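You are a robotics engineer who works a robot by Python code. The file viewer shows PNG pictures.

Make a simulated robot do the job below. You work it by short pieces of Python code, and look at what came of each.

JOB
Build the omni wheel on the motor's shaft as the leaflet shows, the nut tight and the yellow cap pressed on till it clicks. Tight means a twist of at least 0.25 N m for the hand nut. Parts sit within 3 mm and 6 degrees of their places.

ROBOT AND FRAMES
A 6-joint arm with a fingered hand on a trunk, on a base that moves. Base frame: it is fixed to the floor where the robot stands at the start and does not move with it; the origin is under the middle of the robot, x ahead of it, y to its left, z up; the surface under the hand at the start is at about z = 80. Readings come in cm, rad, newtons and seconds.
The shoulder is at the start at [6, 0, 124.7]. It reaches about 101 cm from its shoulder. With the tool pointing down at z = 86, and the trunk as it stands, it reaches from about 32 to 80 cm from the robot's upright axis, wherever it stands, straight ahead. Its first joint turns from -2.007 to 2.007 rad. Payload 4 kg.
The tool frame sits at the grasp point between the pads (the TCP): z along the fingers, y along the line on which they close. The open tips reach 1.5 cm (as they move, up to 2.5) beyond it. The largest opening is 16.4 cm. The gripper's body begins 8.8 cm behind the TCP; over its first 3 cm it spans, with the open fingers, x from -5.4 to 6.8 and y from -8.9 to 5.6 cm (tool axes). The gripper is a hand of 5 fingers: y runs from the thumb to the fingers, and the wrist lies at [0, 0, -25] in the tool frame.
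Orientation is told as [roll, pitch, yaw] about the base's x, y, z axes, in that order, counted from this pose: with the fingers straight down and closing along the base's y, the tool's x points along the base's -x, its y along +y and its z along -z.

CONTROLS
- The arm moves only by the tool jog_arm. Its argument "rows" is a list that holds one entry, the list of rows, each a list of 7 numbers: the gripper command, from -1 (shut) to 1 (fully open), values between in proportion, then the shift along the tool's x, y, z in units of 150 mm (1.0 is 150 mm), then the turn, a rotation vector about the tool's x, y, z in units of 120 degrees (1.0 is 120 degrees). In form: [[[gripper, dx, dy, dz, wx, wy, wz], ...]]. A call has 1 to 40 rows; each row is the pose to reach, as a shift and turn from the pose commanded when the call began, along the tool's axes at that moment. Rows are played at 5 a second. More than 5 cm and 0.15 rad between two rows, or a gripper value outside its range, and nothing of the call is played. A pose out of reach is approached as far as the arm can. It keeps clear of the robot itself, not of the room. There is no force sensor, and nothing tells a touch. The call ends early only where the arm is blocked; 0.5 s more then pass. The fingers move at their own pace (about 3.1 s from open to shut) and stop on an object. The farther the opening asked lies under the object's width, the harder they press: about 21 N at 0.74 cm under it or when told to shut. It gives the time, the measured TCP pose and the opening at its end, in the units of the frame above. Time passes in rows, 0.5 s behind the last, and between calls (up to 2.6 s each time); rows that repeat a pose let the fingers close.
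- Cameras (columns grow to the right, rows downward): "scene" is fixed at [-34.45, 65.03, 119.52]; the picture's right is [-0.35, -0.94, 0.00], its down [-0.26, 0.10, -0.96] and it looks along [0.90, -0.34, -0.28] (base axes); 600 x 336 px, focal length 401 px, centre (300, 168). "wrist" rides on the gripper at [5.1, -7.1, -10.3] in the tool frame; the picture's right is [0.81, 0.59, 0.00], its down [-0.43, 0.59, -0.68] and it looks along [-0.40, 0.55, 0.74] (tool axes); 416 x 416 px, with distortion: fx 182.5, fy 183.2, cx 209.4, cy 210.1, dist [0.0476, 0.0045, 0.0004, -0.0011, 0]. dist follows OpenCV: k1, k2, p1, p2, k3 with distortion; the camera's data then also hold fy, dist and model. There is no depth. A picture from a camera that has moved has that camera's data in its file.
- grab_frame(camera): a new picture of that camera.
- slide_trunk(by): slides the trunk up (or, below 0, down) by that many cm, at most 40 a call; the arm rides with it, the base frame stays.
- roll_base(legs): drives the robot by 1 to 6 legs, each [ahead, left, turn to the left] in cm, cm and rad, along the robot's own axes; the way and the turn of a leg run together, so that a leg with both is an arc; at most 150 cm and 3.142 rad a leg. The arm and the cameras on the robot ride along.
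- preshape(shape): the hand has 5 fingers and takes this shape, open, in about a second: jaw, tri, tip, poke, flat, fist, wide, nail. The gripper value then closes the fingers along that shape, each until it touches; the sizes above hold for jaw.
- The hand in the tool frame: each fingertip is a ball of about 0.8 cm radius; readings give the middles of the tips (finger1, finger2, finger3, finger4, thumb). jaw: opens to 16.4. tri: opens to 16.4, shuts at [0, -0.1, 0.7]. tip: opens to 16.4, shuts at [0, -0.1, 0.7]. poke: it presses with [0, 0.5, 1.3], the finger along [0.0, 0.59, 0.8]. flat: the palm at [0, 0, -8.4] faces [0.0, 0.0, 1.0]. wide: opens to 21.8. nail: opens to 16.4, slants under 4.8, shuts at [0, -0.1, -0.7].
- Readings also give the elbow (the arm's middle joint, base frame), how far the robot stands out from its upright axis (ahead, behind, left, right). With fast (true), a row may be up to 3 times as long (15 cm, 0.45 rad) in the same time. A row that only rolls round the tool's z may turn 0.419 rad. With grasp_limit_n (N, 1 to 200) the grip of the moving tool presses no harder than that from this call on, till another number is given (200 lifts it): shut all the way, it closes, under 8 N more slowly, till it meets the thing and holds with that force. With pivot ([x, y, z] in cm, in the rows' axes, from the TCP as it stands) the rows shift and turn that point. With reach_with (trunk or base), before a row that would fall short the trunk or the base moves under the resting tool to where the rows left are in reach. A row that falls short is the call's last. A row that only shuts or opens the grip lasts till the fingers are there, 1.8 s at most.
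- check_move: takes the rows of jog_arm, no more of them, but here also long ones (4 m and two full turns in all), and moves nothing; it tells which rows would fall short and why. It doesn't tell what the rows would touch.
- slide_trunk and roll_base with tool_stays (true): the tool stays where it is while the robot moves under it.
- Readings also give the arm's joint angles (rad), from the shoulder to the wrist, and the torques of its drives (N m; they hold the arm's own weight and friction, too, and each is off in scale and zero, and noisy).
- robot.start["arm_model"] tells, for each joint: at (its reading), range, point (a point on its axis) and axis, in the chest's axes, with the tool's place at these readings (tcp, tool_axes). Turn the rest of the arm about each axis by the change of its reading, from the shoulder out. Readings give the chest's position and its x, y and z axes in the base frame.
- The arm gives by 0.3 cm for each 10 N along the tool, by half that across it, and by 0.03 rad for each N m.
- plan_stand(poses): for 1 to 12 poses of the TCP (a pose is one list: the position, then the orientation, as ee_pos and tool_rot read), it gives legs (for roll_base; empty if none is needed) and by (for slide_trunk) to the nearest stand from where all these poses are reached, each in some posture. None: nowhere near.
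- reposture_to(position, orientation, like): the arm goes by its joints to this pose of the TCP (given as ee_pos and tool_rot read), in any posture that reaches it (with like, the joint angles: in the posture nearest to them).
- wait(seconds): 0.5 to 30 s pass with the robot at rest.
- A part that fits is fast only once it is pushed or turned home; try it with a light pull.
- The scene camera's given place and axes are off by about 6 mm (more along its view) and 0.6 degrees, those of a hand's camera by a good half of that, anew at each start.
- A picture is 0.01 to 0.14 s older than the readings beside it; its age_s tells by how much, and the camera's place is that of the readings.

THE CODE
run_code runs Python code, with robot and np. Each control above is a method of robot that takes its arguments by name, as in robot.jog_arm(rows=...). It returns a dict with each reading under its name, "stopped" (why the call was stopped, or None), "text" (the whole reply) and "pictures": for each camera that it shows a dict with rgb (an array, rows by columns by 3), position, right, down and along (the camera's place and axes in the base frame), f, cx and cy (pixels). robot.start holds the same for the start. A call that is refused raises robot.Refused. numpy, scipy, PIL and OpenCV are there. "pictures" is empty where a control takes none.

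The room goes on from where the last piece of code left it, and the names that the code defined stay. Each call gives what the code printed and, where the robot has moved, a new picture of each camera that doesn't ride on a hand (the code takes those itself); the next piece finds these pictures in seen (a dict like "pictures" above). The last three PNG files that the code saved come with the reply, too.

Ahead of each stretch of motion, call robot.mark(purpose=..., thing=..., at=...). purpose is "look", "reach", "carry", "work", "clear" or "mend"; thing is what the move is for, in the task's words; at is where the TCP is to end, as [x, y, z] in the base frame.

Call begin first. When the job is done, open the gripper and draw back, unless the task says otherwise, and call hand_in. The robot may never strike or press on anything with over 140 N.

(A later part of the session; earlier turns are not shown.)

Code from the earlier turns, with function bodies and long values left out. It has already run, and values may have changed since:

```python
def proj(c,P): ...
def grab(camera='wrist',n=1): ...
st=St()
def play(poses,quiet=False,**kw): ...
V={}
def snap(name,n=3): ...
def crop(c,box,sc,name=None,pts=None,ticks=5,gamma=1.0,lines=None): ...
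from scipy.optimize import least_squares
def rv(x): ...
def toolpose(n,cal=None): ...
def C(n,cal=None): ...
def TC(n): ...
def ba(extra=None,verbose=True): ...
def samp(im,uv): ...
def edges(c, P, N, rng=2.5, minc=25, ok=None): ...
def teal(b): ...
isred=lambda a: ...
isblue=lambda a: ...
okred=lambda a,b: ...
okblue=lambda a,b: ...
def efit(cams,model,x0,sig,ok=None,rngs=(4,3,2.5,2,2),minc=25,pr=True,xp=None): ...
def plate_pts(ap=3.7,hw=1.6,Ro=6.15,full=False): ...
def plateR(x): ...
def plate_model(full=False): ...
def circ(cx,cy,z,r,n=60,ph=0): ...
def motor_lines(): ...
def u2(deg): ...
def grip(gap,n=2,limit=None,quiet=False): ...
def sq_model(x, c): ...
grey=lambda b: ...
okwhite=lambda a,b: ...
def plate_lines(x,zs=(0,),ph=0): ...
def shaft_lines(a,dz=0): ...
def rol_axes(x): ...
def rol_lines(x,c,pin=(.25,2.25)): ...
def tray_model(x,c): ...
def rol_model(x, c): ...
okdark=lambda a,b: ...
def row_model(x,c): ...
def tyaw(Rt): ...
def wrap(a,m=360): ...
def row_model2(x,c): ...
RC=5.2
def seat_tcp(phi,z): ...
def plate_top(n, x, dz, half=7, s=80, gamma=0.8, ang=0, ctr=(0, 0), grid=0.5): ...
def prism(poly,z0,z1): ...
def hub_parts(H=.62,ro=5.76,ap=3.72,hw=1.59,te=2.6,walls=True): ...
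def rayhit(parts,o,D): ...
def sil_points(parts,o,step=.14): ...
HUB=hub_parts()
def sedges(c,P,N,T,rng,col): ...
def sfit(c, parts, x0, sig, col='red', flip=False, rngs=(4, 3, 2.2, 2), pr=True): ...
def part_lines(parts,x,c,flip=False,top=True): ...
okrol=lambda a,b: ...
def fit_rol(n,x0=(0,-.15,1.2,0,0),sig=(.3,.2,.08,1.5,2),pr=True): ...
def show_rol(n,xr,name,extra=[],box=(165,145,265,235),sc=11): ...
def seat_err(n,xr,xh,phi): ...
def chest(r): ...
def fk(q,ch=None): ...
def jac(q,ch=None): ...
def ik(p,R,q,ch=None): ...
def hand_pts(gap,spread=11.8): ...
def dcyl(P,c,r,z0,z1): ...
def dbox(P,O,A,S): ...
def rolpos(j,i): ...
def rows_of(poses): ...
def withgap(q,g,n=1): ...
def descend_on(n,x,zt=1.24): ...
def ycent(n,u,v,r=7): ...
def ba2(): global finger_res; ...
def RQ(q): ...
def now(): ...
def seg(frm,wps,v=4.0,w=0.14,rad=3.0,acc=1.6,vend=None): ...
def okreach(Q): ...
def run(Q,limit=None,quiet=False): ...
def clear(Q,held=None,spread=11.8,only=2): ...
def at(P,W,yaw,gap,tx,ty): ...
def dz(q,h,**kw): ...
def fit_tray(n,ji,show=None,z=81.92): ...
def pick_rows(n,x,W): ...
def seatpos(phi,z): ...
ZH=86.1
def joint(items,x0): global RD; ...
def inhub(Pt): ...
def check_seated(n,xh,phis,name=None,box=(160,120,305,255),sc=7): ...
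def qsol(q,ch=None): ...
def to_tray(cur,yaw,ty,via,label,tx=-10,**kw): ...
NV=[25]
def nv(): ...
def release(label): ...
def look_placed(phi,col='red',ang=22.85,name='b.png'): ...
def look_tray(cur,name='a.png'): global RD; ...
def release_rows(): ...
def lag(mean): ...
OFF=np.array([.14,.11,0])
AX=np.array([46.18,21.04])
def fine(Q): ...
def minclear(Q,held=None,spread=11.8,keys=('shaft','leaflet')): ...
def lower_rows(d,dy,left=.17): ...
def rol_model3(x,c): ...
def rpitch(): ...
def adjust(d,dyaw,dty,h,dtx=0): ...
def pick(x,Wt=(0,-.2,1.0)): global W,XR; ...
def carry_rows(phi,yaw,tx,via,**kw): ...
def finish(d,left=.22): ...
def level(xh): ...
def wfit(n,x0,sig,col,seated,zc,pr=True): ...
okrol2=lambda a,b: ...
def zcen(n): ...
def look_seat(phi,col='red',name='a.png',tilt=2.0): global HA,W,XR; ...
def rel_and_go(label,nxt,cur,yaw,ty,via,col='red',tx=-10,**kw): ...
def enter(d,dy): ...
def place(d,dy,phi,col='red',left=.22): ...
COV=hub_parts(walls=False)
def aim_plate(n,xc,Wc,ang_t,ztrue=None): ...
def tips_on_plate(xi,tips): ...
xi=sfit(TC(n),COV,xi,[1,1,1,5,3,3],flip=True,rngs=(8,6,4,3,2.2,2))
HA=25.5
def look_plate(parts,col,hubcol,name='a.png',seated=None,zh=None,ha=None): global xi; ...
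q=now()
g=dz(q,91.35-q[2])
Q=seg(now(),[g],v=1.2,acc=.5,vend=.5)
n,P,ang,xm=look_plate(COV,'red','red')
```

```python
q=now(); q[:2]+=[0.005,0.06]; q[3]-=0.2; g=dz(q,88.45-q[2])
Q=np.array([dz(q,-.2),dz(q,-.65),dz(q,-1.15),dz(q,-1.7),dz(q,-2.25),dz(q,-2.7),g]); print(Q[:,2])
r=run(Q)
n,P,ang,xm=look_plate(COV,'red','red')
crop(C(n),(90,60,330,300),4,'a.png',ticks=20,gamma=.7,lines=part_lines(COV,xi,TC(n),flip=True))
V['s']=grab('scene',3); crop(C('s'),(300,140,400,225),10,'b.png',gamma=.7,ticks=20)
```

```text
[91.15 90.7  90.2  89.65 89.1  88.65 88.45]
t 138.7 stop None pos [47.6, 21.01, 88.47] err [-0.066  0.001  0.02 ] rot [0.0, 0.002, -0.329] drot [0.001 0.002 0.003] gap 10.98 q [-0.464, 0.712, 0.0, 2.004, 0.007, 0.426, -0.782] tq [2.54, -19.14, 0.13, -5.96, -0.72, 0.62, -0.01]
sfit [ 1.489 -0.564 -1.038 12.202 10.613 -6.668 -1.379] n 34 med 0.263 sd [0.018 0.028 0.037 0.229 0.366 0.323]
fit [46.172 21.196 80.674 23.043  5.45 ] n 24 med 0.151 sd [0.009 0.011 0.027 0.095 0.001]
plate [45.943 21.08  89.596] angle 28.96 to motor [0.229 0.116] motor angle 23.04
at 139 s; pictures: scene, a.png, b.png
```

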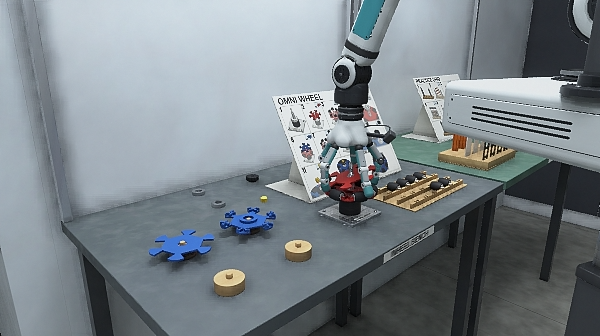

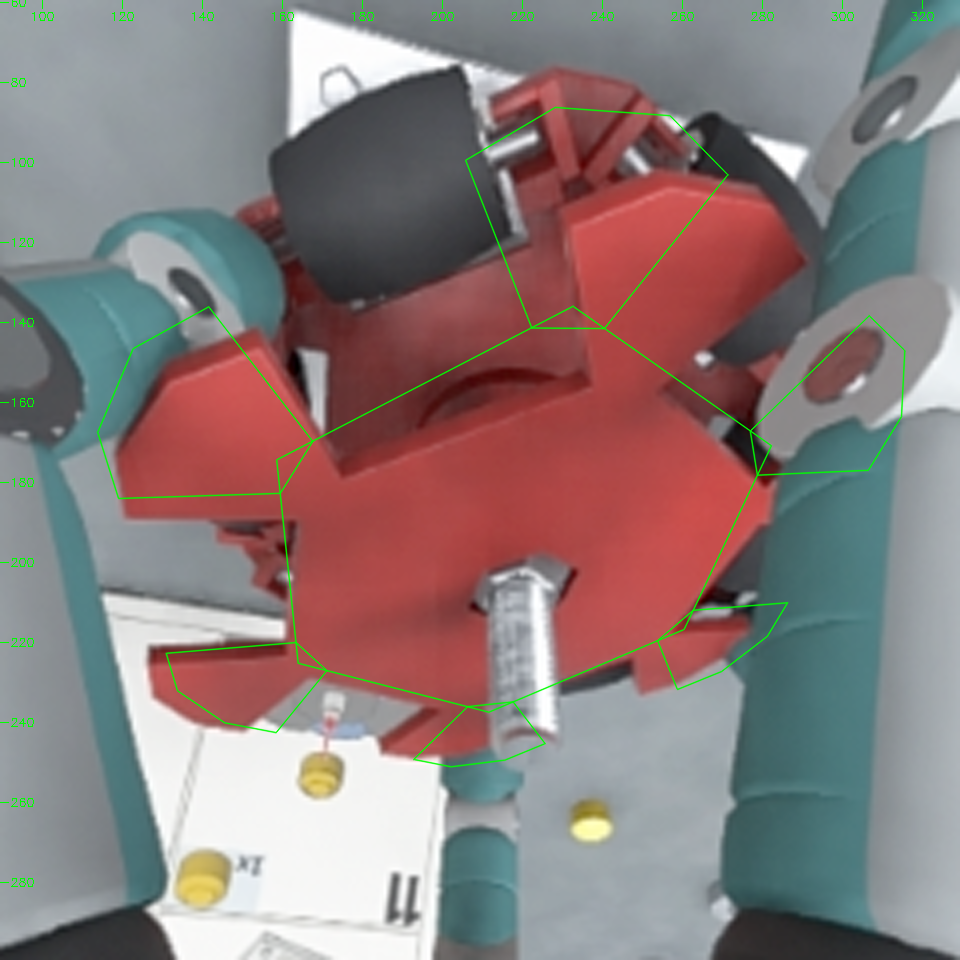

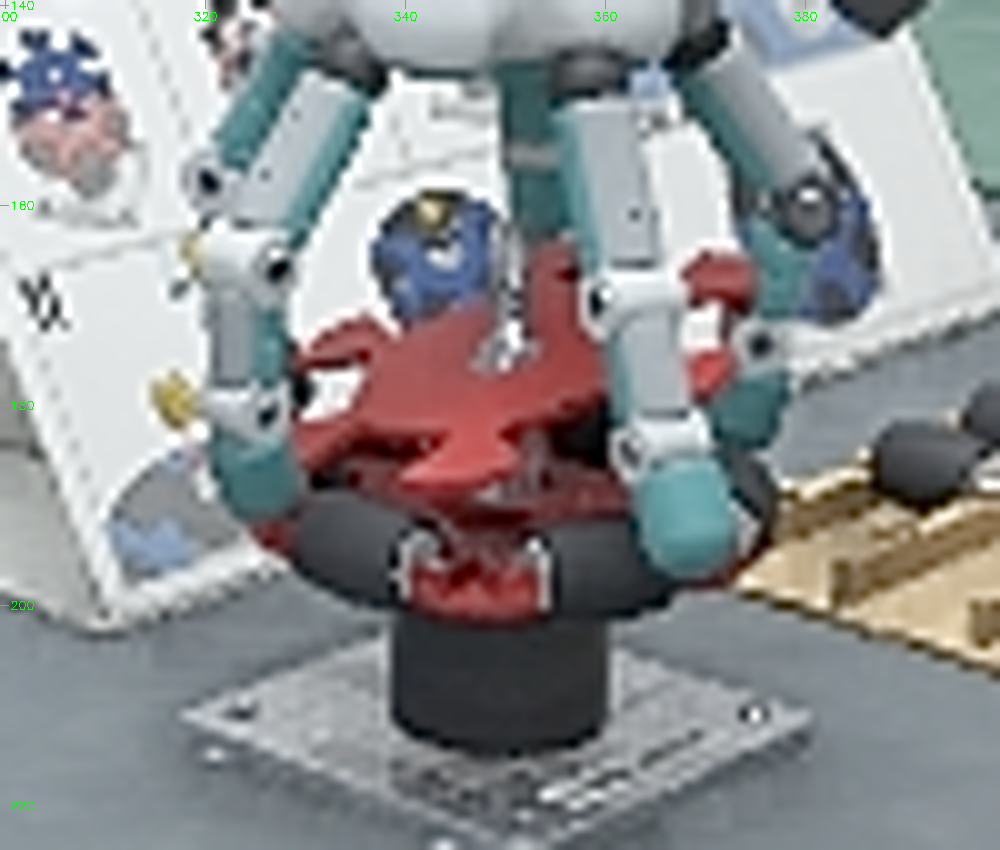

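```python
print(st.r['fingertips'])
n='w%d'%NV[0]
crop(C(n),(195,175,255,260),12,'a.png',ticks=10,gamma=.9)
crop(C('w%d'%(NV[0]-1)),(195,160,255,230),12,'b.png',ticks=10,gamma=.9)
print(COV[0].keys(), len(COV))
print([np.round(p['E'][0][0],2) for p in COV])
```

```text
[[9.46, -3.13, 0.4], [3.74, 5.59, 0.75], [-2.78, 4.54, 0.62], [-8.86, -2.91, 0.6], [0.04, -6.0, 0.69]]
dict_keys(['eq', 'E']) 7
[array([ 4.3,  0. , -0.3]), array([ 2.43,  3.24, -0.3 ]), array([-1.59,  3.72, -0.3 ]), array([-4.02,  0.48, -0.3 ]), array([-2.43, -3.24, -0.3 ]), array([ 1.59, -3.72, -0.3 ]), array([ 4.02, -0.48, -0.3 ])]
at 139 s; pictures: a.png, b.png
```

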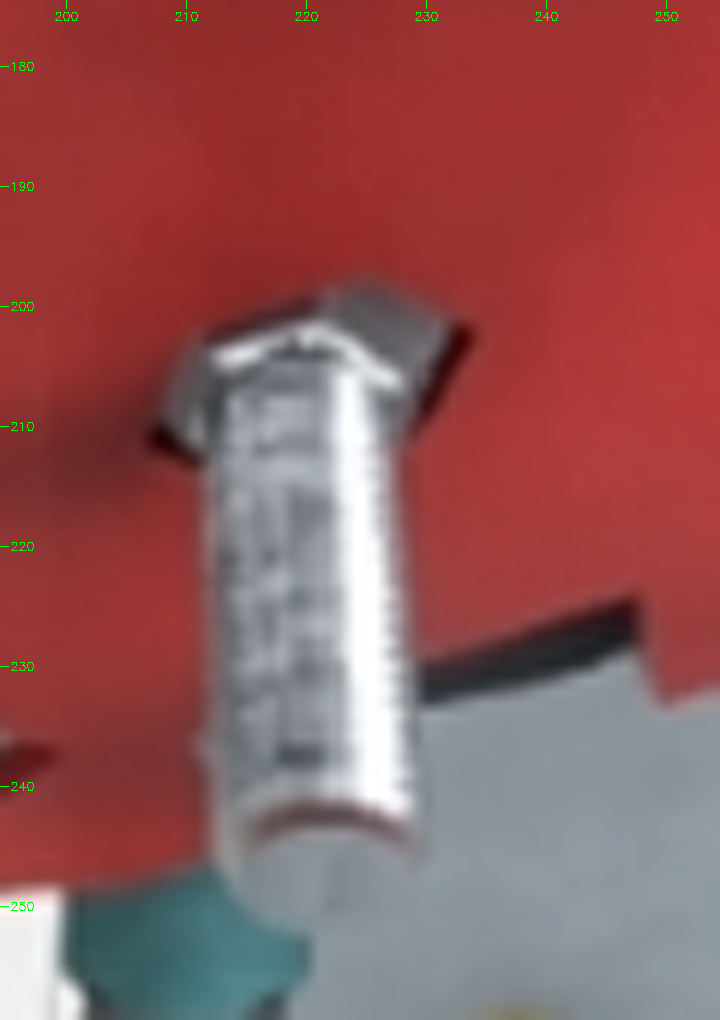

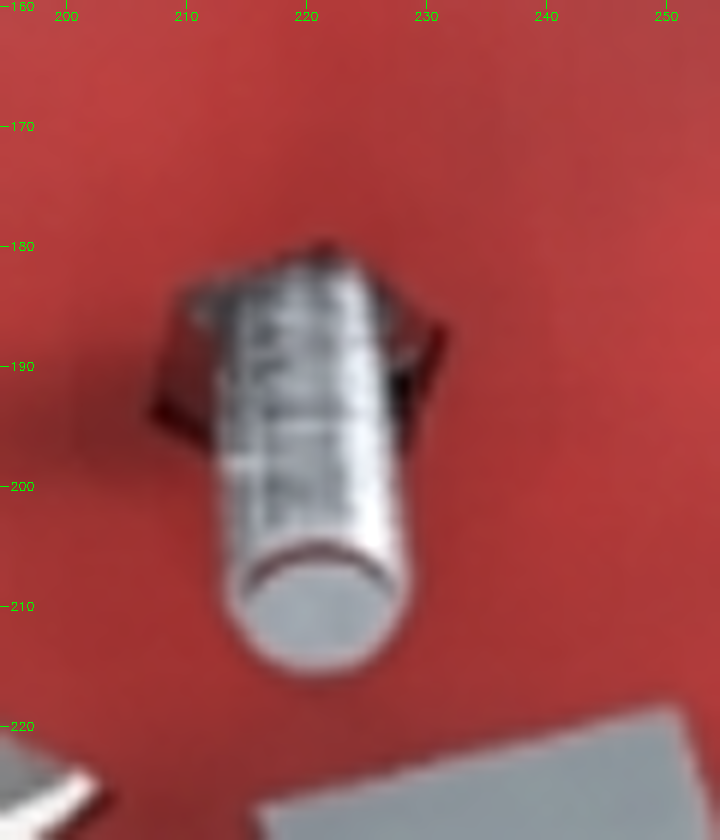

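```python
xi0=np.array([1.346,-0.299,0.4,16.027,0.363,-0.13])
tc=TC(n); Fm=np.diag([1,-1,-1])
roots=[];
for k in range(6):
    a=30+60*k
    for sg in (-1,1): roots.append(np.r_[3.72*u2(a)+sg*1.59*u2(a+90),0])
roots=np.array(roots)
pp=proj(tc,roots@(plateR(xi0)@Fm).T+xi0[:3]); print(np.round((pp-[90,60]+.5)*4))
f=lambda u,v:(u/4+90-.5,v/4+60-.5)
old=[(543,297),(610,308),(346,370),(314,413),(310,563),(740,432),(646,635),(458,665)]
new=[(589,386),(665,390),(343,477),(297,520),(293,648),(762,476),(633,660),(425,705)]
idx=[int(np.argmin(np.linalg.norm(pp-f(*o),axis=1))) for o in old]; print(idx)
use=[0,1,2,3,4,6,7]
s=least_squares(lambda x:(proj(tc,roots[idx][use]@(plateR(x)@Fm).T+x[:3])-np.array([f(*o) for o in new])[use]).ravel(),xi0,loss='cauchy')
print(s.x,s.fun.round(1))
xt=sfit(tc,COV,s.x,[1,1,1,5,5,5],col='red',flip=True,rngs=(3,2.2,2))
crop(tc,(90,60,330,300),4,'a.png',ticks=20,gamma=.7,lines=part_lines(COV,xt,tc,flip=True))
p,Rt=toolpose(n); Rc=Rt@plateR(xt)@Fm; print('centre',p+Rt@xt[:3],'normal',Rc[:,2],'tilt',np.degrees(np.arccos(Rc[2,2])))
for k in range(6):
    P=p+Rt@xt[:3]+Rc@np.r_[6.28*u2(60*k),0]; print(k,P,np.degrees(np.arctan2(P[1]-AX[1],P[0]-AX[0])),'tool',Rt.T@(P-p))
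print(np.array(st.r['fingertips'])@Rt.T+p)
```

```text
[[740. 433.]
 [608. 309.]
 [544. 298.]
 [347. 371.]
 [314. 414.]
 [311. 564.]
 [335. 599.]
 [459. 667.]
 [502. 671.]
 [645. 636.]
 [681. 610.]
 [747. 480.]]
[2, 1, 3, 4, 5, 0, 9, 7]
[ 1.426 -0.373 -1.483 20.092 18.165 -1.86 ] [ 0.6  0.1 -0.8  0.5 -0.1 -0.6  0.1 -0.2 -2.2  0.4  0.3 -0.9  4.3  0.2]
sfit [ 1.364 -0.305 -1.398 20.184 17.973 -3.591 -0.054] n 171 med 0.125 sd [0.005 0.004 0.007 0.055 0.048 0.06 ]
centre [46.146 21.284 89.956] normal [0.043 0.309 0.95 ] tilt 18.19771511065459
0 [41.244 25.076 88.943] 140.73013979932676 tool [ 7.225  1.699 -0.367]
1 [40.304 19.185 90.904] -162.4769192987329 tool [ 6.217 -4.177 -2.341]
2 [45.206 15.392 91.917] -99.78720039323983 tool [ 0.356 -6.181 -3.372]
3 [51.048 17.492 90.969] -36.08772963713222 tool [-4.498 -2.309 -2.429]
4 [51.988 23.383 89.008] 21.97084824676186 tool [-3.49   3.567 -0.455]
5 [47.086 27.175 87.995] 81.60066776516729 tool [2.372 5.571 0.576]
[[37.568 21.23  88.173]
 [45.797 27.636 87.825]
 [51.629 24.536 87.937]
 [54.977 15.522 87.928]
 [45.555 15.472 87.854]]
at 139 s; pictures: a.png
```

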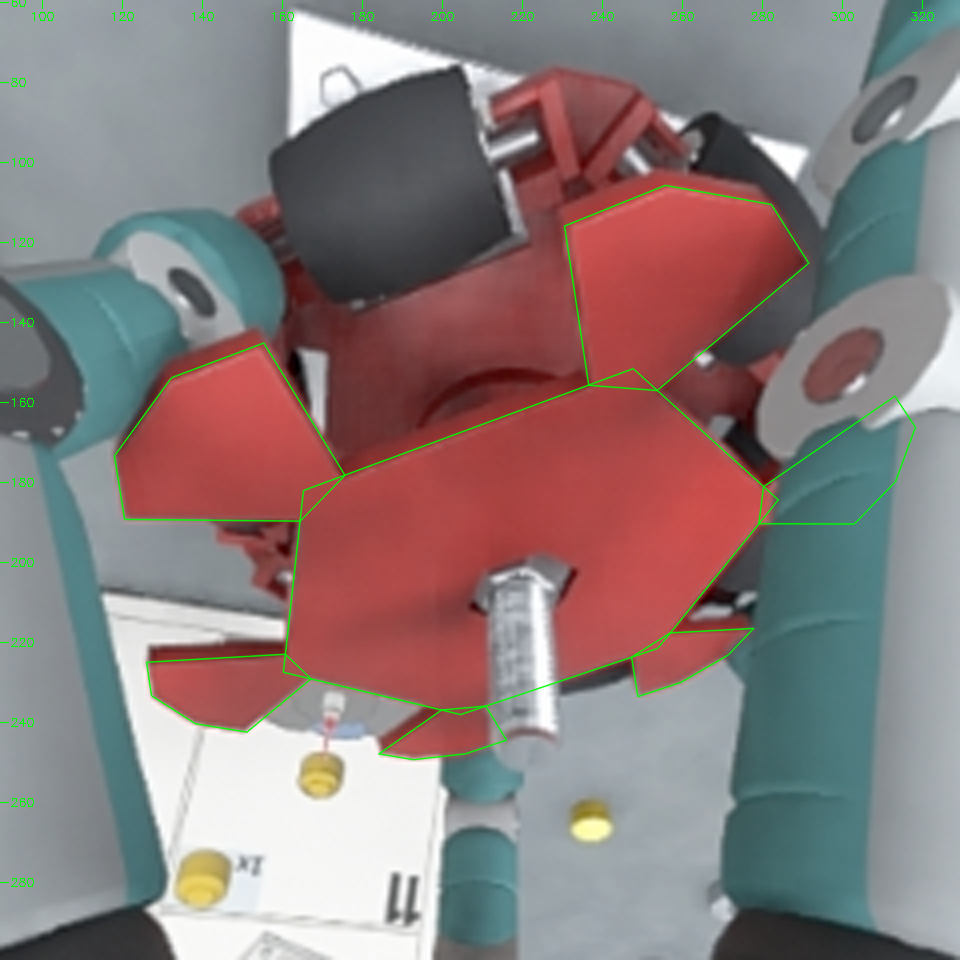

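```python
robot.mark(purpose='mend',thing='red cover',at=list(st.p))
r=play([(st.p,st.R,g) for g in (11.5,12.5,13.5,14.4,14.4)])
print(r['fingertips'])
n=nv(); c=snap(n)
crop(C(n),(90,60,330,300),4,'a.png',ticks=20,gamma=.7)
V['s']=grab('scene',3); crop(C('s'),(300,140,400,225),10,'b.png',gamma=.7,ticks=20)
```

```text
t 141.6 stop None pos [47.45, 20.96, 88.6] err [-0.216 -0.049  0.15 ] rot [0.0, 0.004, -0.332] drot [0.001 0.004 0.   ] gap 14.31 q [-0.463, 0.71, 0.0, 2.004, 0.005, 0.428, -0.782] tq [0.37, -19.36, 0.21, -6.68, -0.1, 0.11, -0.02]
[[11.07, -3.58, -0.87], [4.73, 6.48, 0.75], [-4.72, 6.37, 0.66], [-11.09, -3.64, -0.91], [0.07, -7.99, 0.69]]
at 142 s; pictures: scene, a.png, b.png
```

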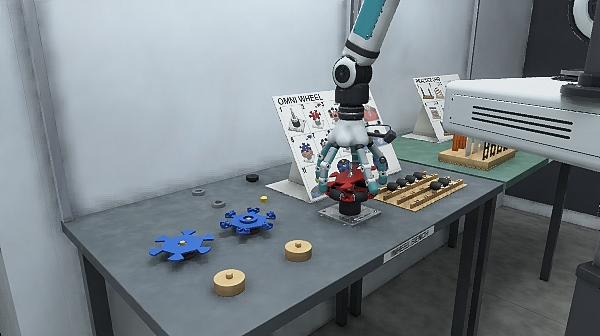

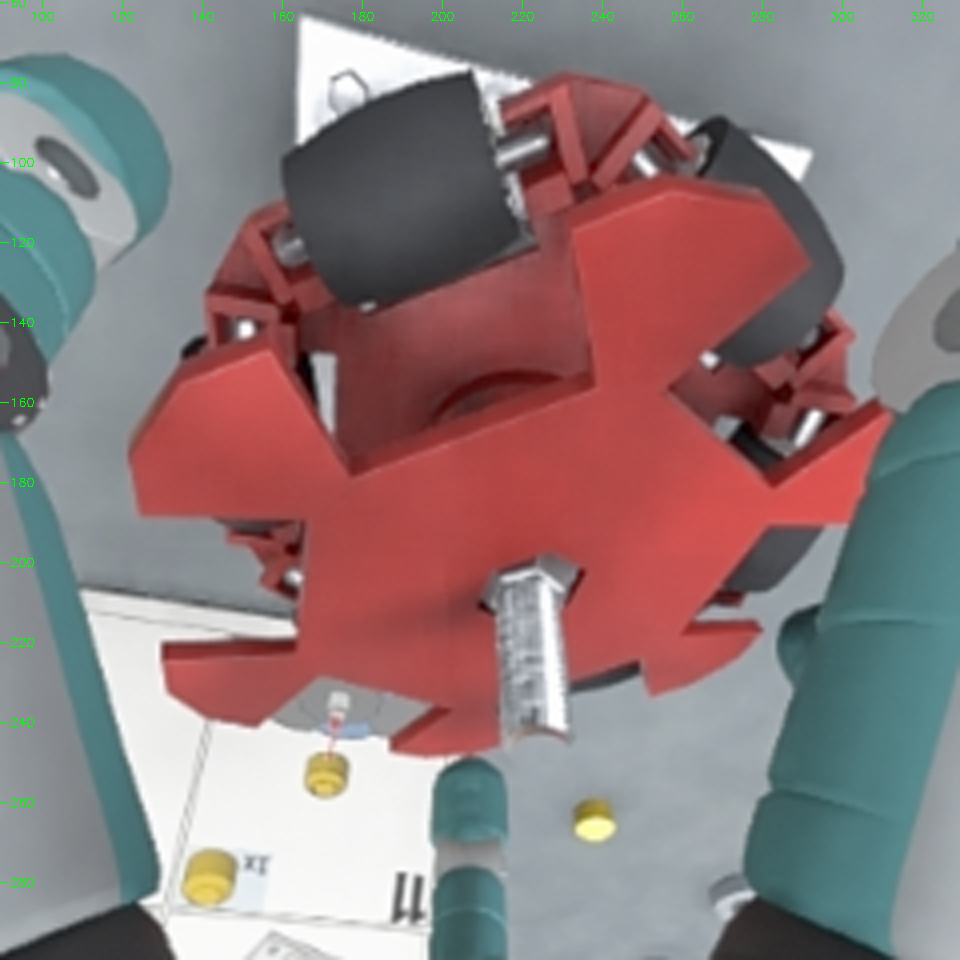

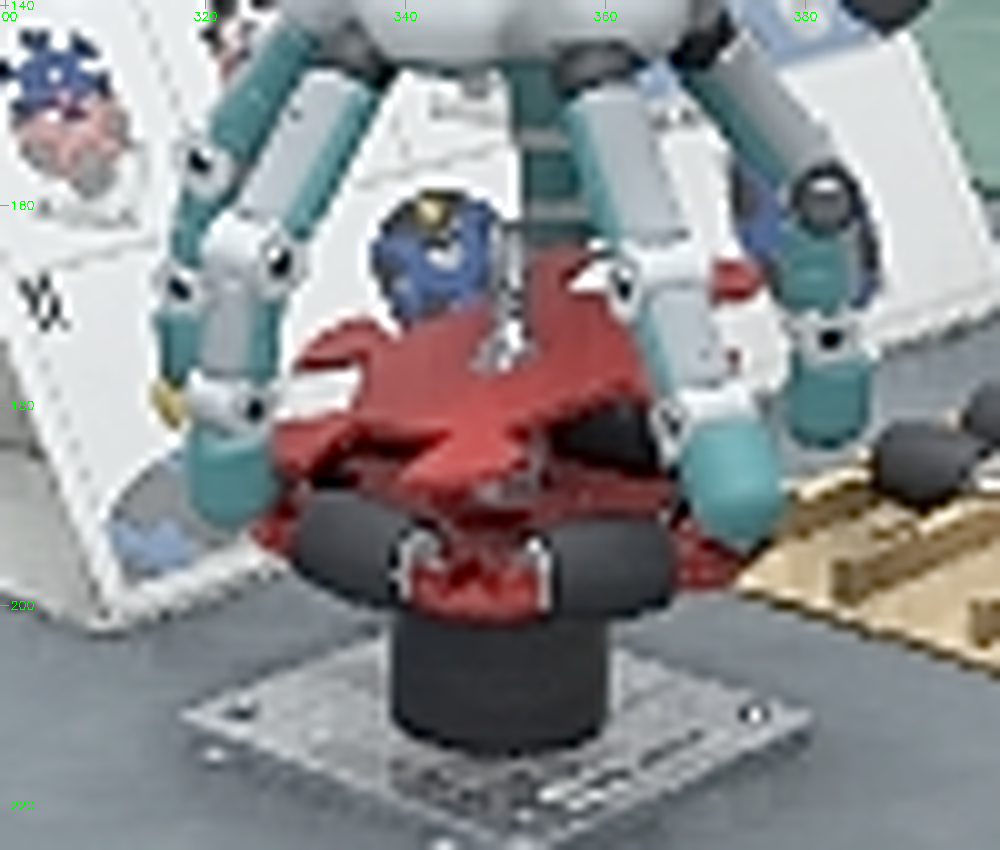

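```python
q=now(); G=np.r_[AX[0]+OFF[0],AX[1]+OFF[1]+.15,93.3,-10,4.8,0,0]
robot.mark(purpose='mend',thing='red cover',at=[AX[0],AX[1],91.6])
Q=[dz(q,1.0),dz(q,3.0),dz(q,4.9),dz(q,5.7,gap=13.4)]
for i,f in enumerate(np.linspace(0,1,10)[1:]):
    a=dz(q,5.7); s_=f*f*(3-2*f); b=a+(G-a)*s_; b[4]=13.4+(4.8-13.4)*f; b[2]=a[2]+(G[2]-a[2])*max(0,(f-.55)/.45); Q.append(b)
Q.append(G); Q=np.array(Q); print(Q)
print(minclear(Q,keys=('shaft','leaflet')))
r=run(Q,limit=10); print(r['fingertips'])
n=nv(); c=snap(n)
crop(C(n),(90,60,330,300),4,'a.png',ticks=20,gamma=.7)
V['s']=grab('scene',3); crop(C('s'),(300,140,400,225),10,'b.png',gamma=.7,ticks=20)
p,Rt=toolpose(n); print(np.array(st.r['fingertips'])@Rt.T+p)
```

```text
[[ 47.666  21.009  89.45  -19.041  14.4     0.      0.   ]
 [ 47.666  21.009  91.45  -19.041  14.4     0.      0.   ]
 [ 47.666  21.009  93.35  -19.041  14.4     0.      0.   ]
 [ 47.666  21.009  94.15  -19.041  13.4     0.      0.   ]
 [ 47.62   21.019  94.15  -18.731  12.444   0.      0.   ]
 [ 47.496  21.045  94.15  -17.9    11.489   0.      0.   ]
 [ 47.317  21.084  94.15  -16.697  10.533   0.      0.   ]
 [ 47.105  21.13   94.15  -15.271   9.578   0.      0.   ]
 [ 46.881  21.178  94.14  -13.77    8.622   0.      0.   ]
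 [ 46.669  21.224  93.93  -12.344   7.667   0.      0.   ]
 [ 46.49   21.263  93.72  -11.141   6.711   0.      0.   ]
 [ 46.366  21.29   93.51  -10.31    5.756   0.      0.   ]
 [ 46.32   21.3    93.3   -10.      4.8     0.      0.   ]
 [ 46.32   21.3    93.3   -10.      4.8     0.      0.   ]]
{'shaft': 1.17, 'leaflet': 5.05}
t 144.9 stop None pos [46.04, 21.26, 93.27] err [-0.28 -0.04 -0.03] rot [-0.003, 0.005, -0.179] drot [-0.002  0.005 -0.004] gap 4.77 q [-0.483, 0.579, 0.0, 2.066, 0.005, 0.499, -0.915] tq [0.38, -18.14, 0.14, -7.2, -0.08, 0.16, -0.02]
[[10.99, -3.6, -0.78], [2.01, 2.54, 0.65], [-1.91, 2.56, 0.6], [-11.02, -3.47, -0.8], [-0.01, -3.15, 0.6]]
[[34.679 19.6   94.142]
 [44.591 24.069 92.67 ]
 [48.453 23.401 92.702]
 [56.37  15.864 94.061]
 [45.581 18.113 92.712]]
at 145 s; pictures: scene, a.png, b.png
```

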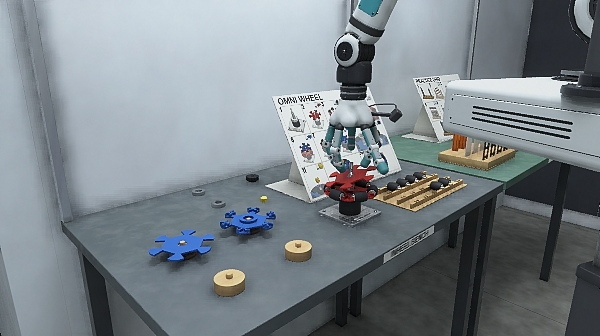

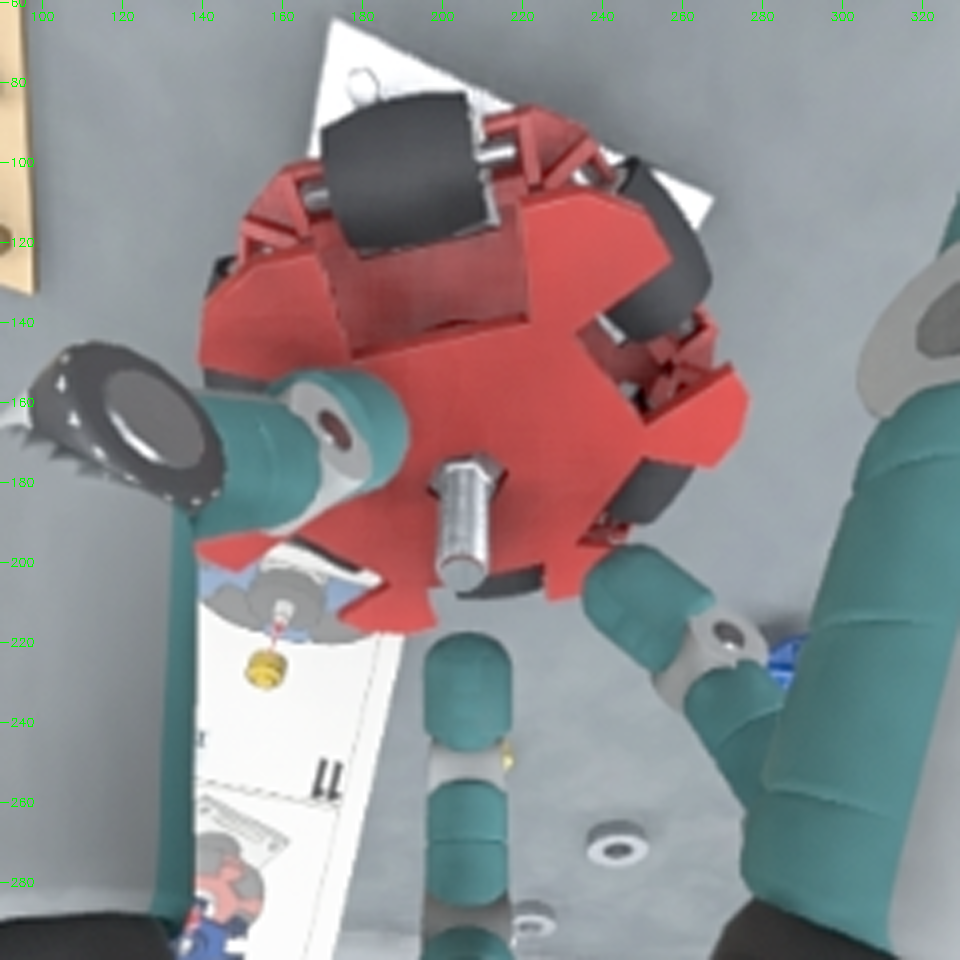

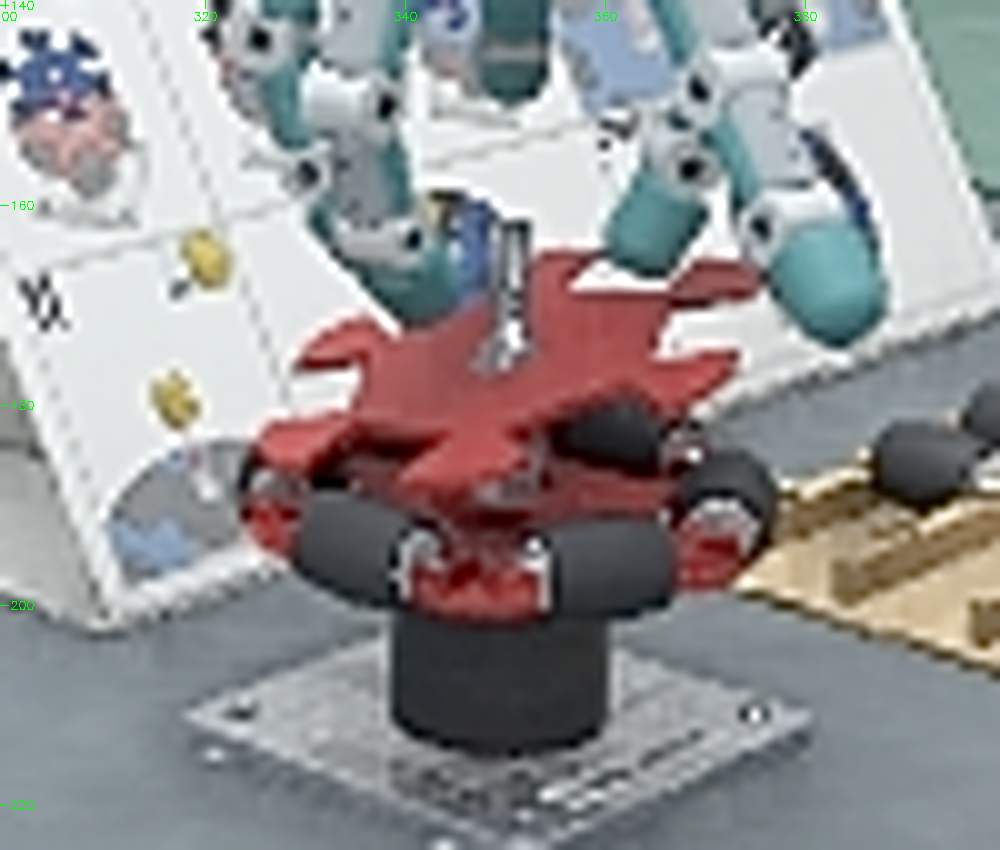

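```python
q=now(); q[0]+=.1; q[1]-=.1
r=run(np.array([dz(q,-.25),dz(q,-.6),dz(q,-.9),dz(q,-1.15),dz(q,-1.4),dz(q,-1.6)])); print(r['fingertips'])
n=nv(); c=snap(n)
crop(C(n),(90,60,330,300),4,'a.png',ticks=20,gamma=.7)
V['s']=grab('scene',3); crop(C('s'),(300,140,400,225),10,'b.png',gamma=.7,ticks=20)
```

```text
t 146.4 stop None pos [46.22, 21.18, 91.65] err [-0.2  -0.02 -0.05] rot [-0.003, 0.005, -0.179] drot [-0.002  0.005 -0.004] gap 4.69 q [-0.48, 0.62, 0.0, 2.054, 0.005, 0.471, -0.916] tq [0.08, -18.35, 0.13, -6.66, -0.08, 0.04, -0.04]
[[11.33, -3.68, -1.12], [1.88, 2.62, 0.64], [-1.91, 2.56, 0.6], [-11.12, -3.59, -0.9], [0.0, -3.19, 0.65]]
at 146 s; pictures: scene, a.png, b.png
```

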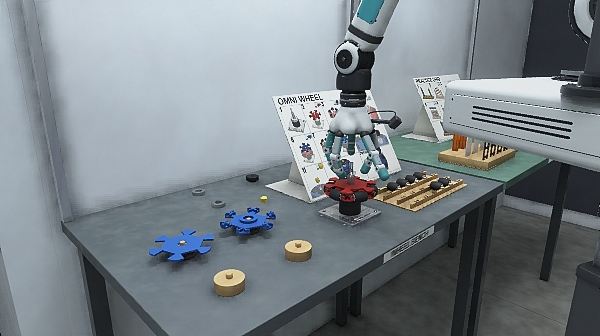

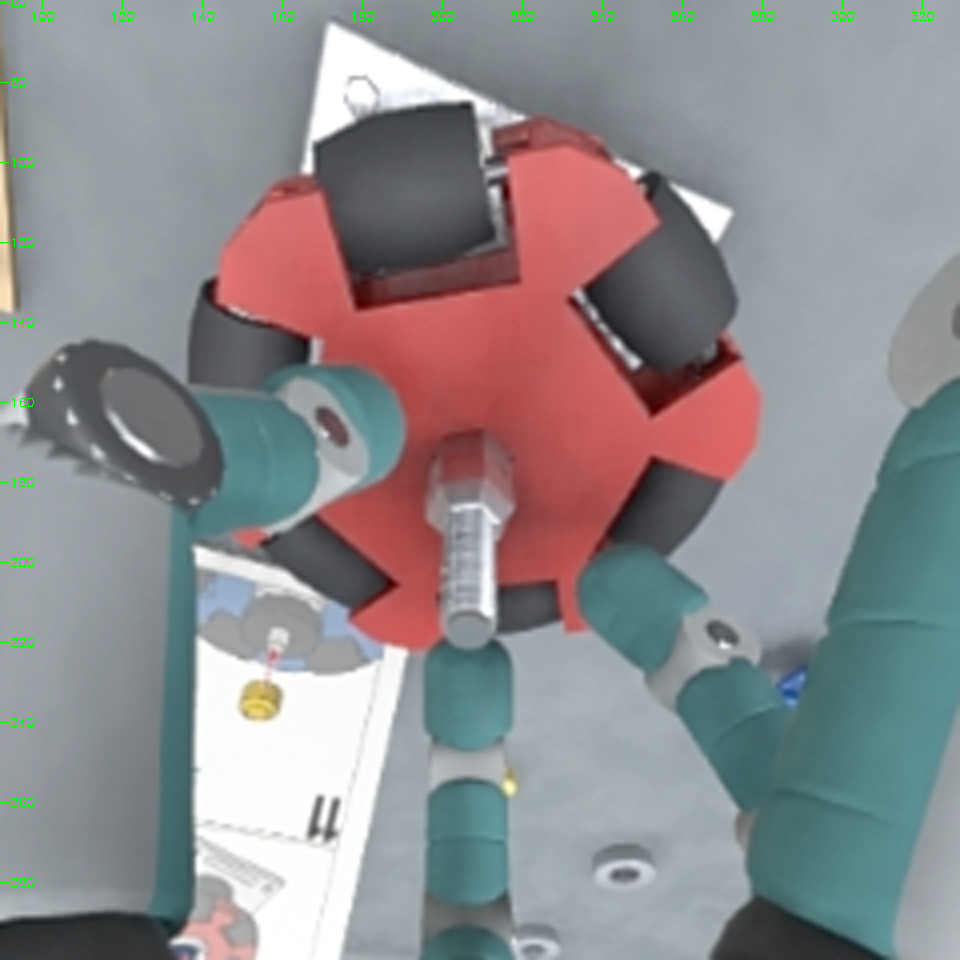

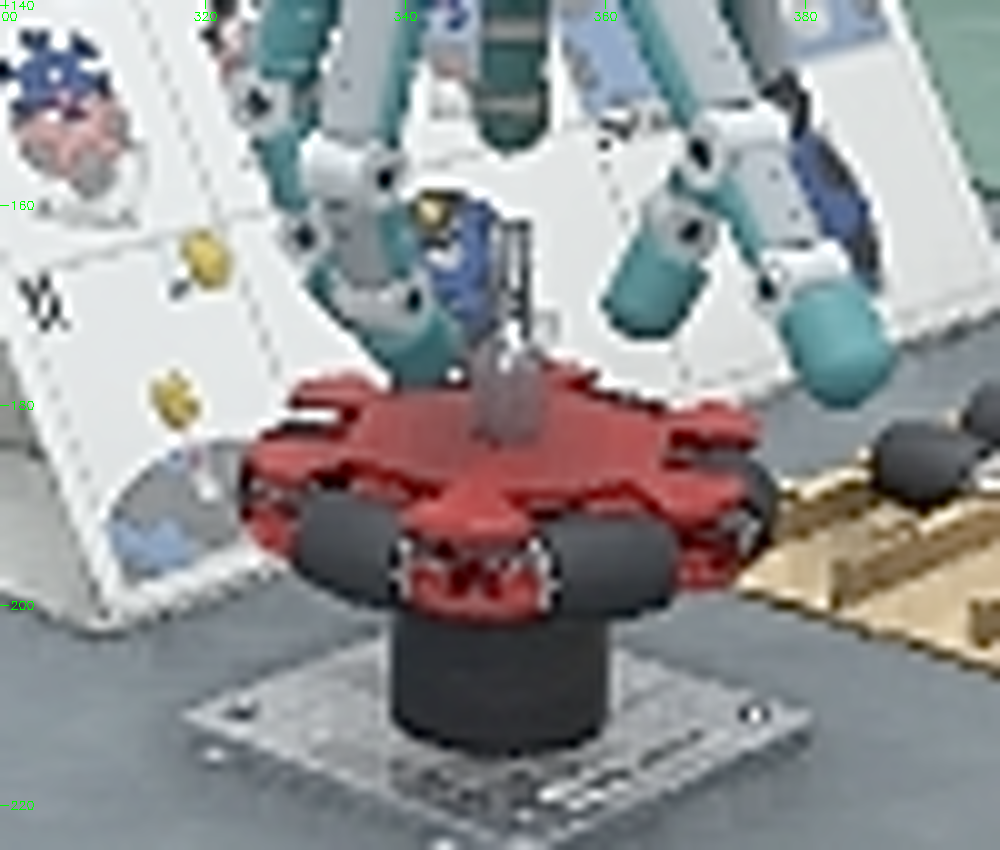

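```python
n='w%d'%NV[0]; c=C(n)
xc=sfit(c,COV,[*AX,87.9,23.5,0,0],[.1,.1,1,5,3,3])
xs=sfit(C('s'),COV,xc,[.3,.3,1,5,3,3])
print('zcen',zcen(n)-ZH)
L=part_lines(COV,xc,c)
for ph in 25.5+30+60*np.arange(6):
    S=np.r_[AX+RC*u2(ph),zcen(n)+.3]
    x=efit([c],rol_model3,[*S,ph+90,0],[.3,.3,.1,3,3],okrol,rngs=(3.5,2.5,2,1.6),pr=False); d=x[:3]-S
    print('seat %.0f: radial %.2f tang %.2f up %.2f yaw %.1f pitch %.1f n %d'%(ph,d[:2]@u2(ph),d[:2]@u2(ph+90),d[2],x[3]-ph-90,x[4],efit.M[0][2].sum()))
crop(c,(130,80,290,230),7,'a.png',ticks=20,gamma=.6)
crop(c,(130,80,290,230),7,'b.png',ticks=20,gamma=.6,lines=L+part_lines(HUB,np.r_[AX,zcen(n),HA,0,0],c))
print(HA)
```

```text
sfit [46.001 21.079 87.862 24.187  1.158  0.749  0.031] n 120 med 0.222 sd [0.006 0.008 0.028 0.067 0.35  0.168]
sfit [45.98  20.877 88.381 25.019  1.405  4.204 -0.291] n 81 med 0.291 sd [0.268 0.146 0.121 0.638 0.357 0.467]
zcen 0.026619898185771262
seat 56: radial -0.09 tang 0.09 up -0.01 yaw -0.5 pitch 0.5 n 16
seat 116: radial 0.12 tang 0.12 up 0.00 yaw -0.9 pitch 1.2 n 24
seat 176: radial 0.15 tang -0.06 up -0.12 yaw 0.6 pitch -1.1 n 57
seat 236: radial 0.05 tang -0.17 up 0.19 yaw 0.2 pitch 0.3 n 68
seat 296: radial -0.17 tang -0.12 up -0.06 yaw -0.0 pitch -1.8 n 34
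seat 356: radial -0.41 tang -0.00 up 0.21 yaw 1.2 pitch -0.5 n 40
25.5
at 146 s; pictures: a.png, b.png
```

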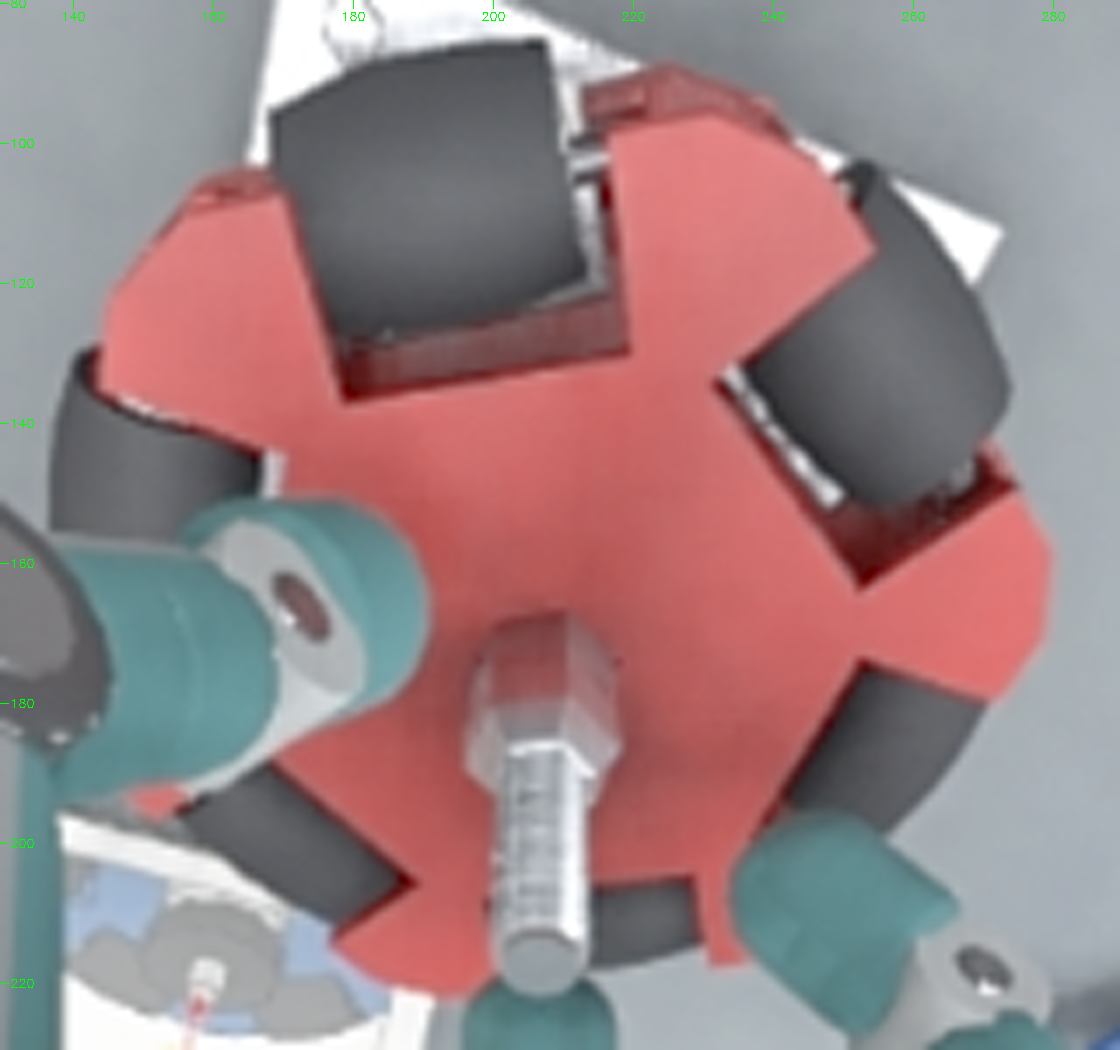

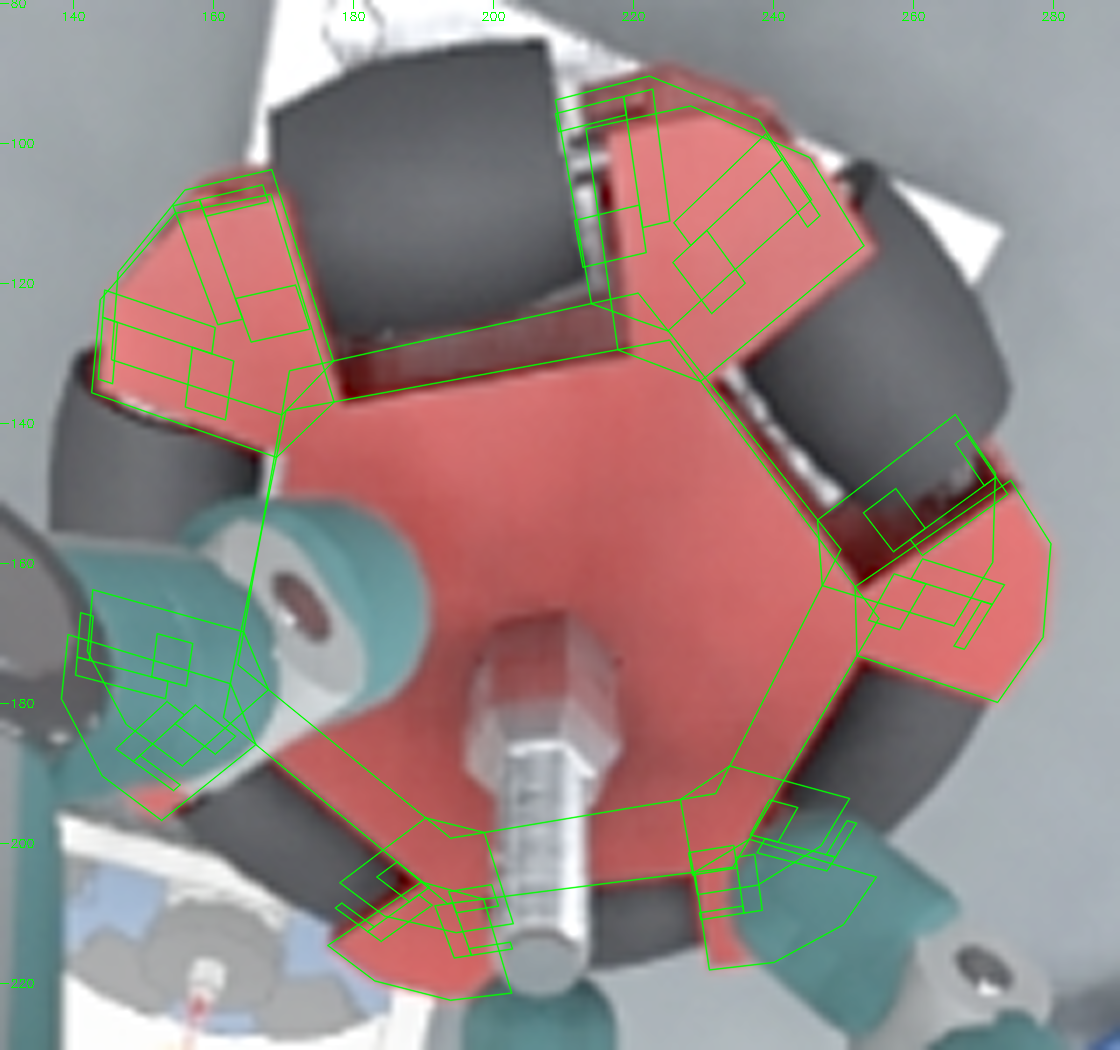

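```python
VT=np.unique(np.round(np.array([v for p_ in COV[1:] for e in p_['E'] for v in e if v[2]==0]),3),axis=0); print(np.linalg.norm(VT,axis=1)[:8])
def mfit(c,px,x0,pts=VT):
    px=np.array(px,float); x=np.array(x0[:6],float)
    for it in range(2):
        pp=proj(c,pts@plateR(x).T+x[:3]); idx=[int(np.argmin(np.linalg.norm(pp-a,axis=1))) for a in px]
        s=least_squares(lambda x:(proj(c,pts[idx]@plateR(x).T+x[:3])-px).ravel()/.3,x,loss='cauchy',f_scale=2); x=s.x
    print('mfit',x,'res',(s.fun*.3).round(1),'sd',np.sqrt(np.diag(np.linalg.pinv(s.jac.T@s.jac))))
    return x
f=lambda u,v:(u/7+130-.5,v/7+80-.5)
px=[f(*a) for a in [(343,403),(631,354),(712,380),(862,590),(862,657),(418,882),(697,876),(877,252),(1018,486),(990,702),(710,966),(332,943),(608,130),(280,197),(98,388)]]
xc=mfit(c,px,xc)
crop(c,(130,80,290,230),7,'a.png',ticks=20,gamma=.6,lines=part_lines(COV,xc,c))
xm=efit([c],sq_model,[*AX,80.68,22.85,5.45],[.3,.3,.03,.3,.001],okwhite)
```

```text
[6.319 6.319 5.975 5.975 5.975 5.975 4.046 4.046]
mfit [45.946 21.129 87.887 23.408 -0.111  0.644] res [ 0.1 -0.  -0.1 -0.2  0.   0.7 -0.1 -0.1  0.   0.   0.7 -0.2 -0.1 -0.8  0.1 -0.1  0.  -0.2  1.4  0.3 -0.2  0.1 -0.6  0.1 -0.8  0.2  0.5 -0.4 -0.1
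  0.5] sd [0.011 0.014 0.029 0.156 0.355 0.317]
fit [46.019 21.13  80.672 23.054  5.45 ] n 30 med 0.123 sd [0.01  0.011 0.028 0.107 0.001]
at 146 s; pictures: a.png
```

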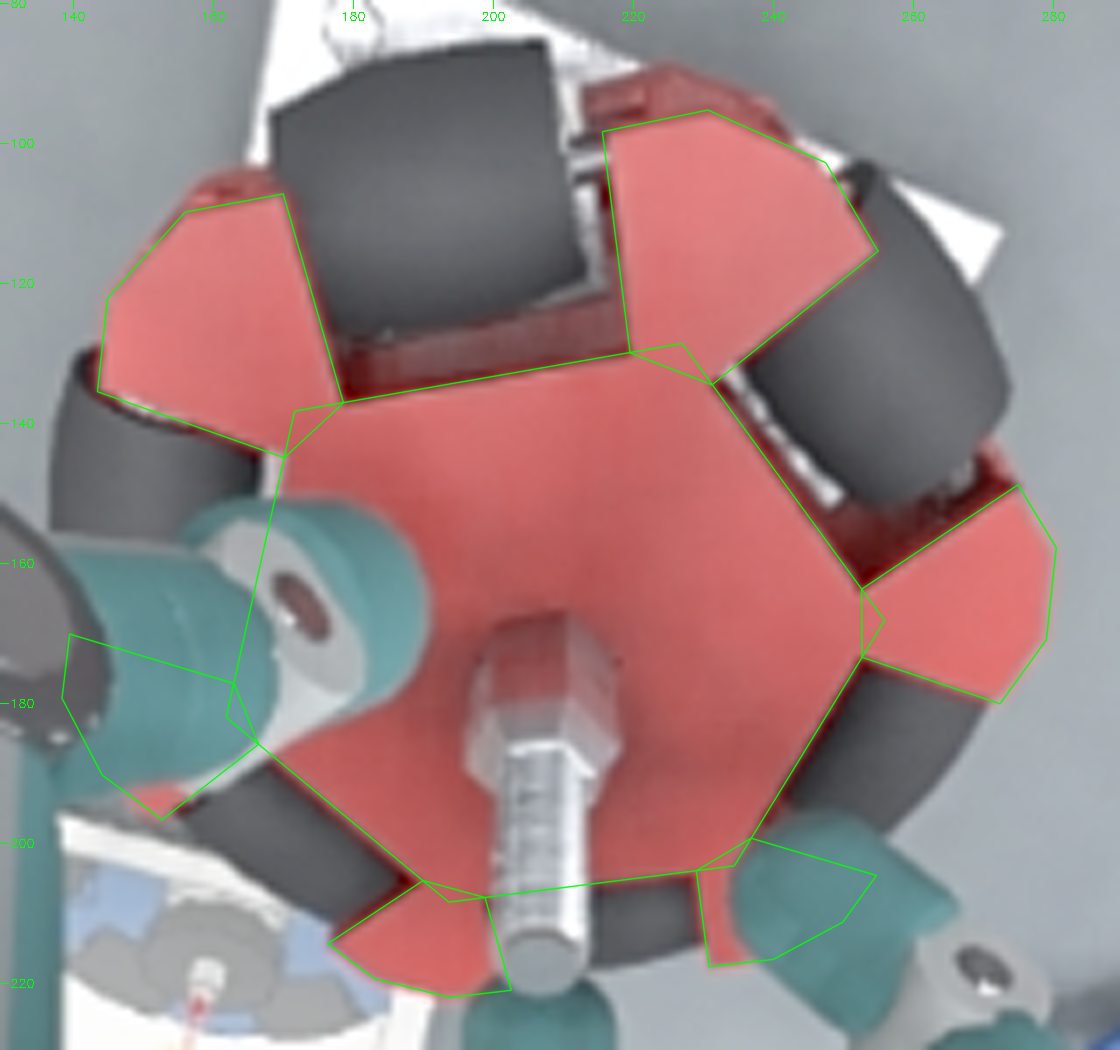

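```python
def about(q,c,da,h=0):
    q=np.array(q,float); R2=rv([0,0,np.radians(da)])[:2,:2]; q[:2]=c+R2@(q[:2]-c); q[3]+=da; q[2]+=h; return q
AXC=np.array(AX)+[.2,.03]
G=np.r_[AXC+.7*u2(-100),89.33,-10,6.4,0,0]; q=now()
robot.mark(purpose='work',thing='red cover',at=list(G[:3]))
Q=[q+(dz(G,.5)-q)*f for f in (.25,.65,.93)]+[dz(G,.35),dz(G,.12),G]
Q+=[about(G,AXC,a) for a in (1.2,3,4.8,6)]
Q=np.array(Q); Q[0,4]=5.8; Q[1:,4]=6.4
r=run(Q); print(r['fingertips'])
n=nv(); c=snap(n)
crop(C(n),(110,70,310,260),5,'a.png',ticks=20,gamma=.6)
V['s']=grab('scene',3); crop(C('s'),(300,140,400,225),10,'b.png',gamma=.7,ticks=20)
```

```text
t 148.8 stop None pos [46.15, 20.35, 89.55] err [-0.181 -0.022  0.22 ] rot [0.0, 0.002, -0.072] drot [ 0.     0.002 -0.002] gap 6.35 q [-0.464, 0.668, 0.0, 2.053, 0.002, 0.419, -1.035] tq [-0.09, -16.46, 0.04, -4.76, -0.24, 0.22, -0.04]
[[11.33, -3.68, -1.12], [2.29, 3.29, 0.65], [-2.38, 3.16, 0.73], [-11.12, -3.59, -0.9], [0.07, -4.02, 0.72]]
at 149 s; pictures: scene, a.png, b.png
```

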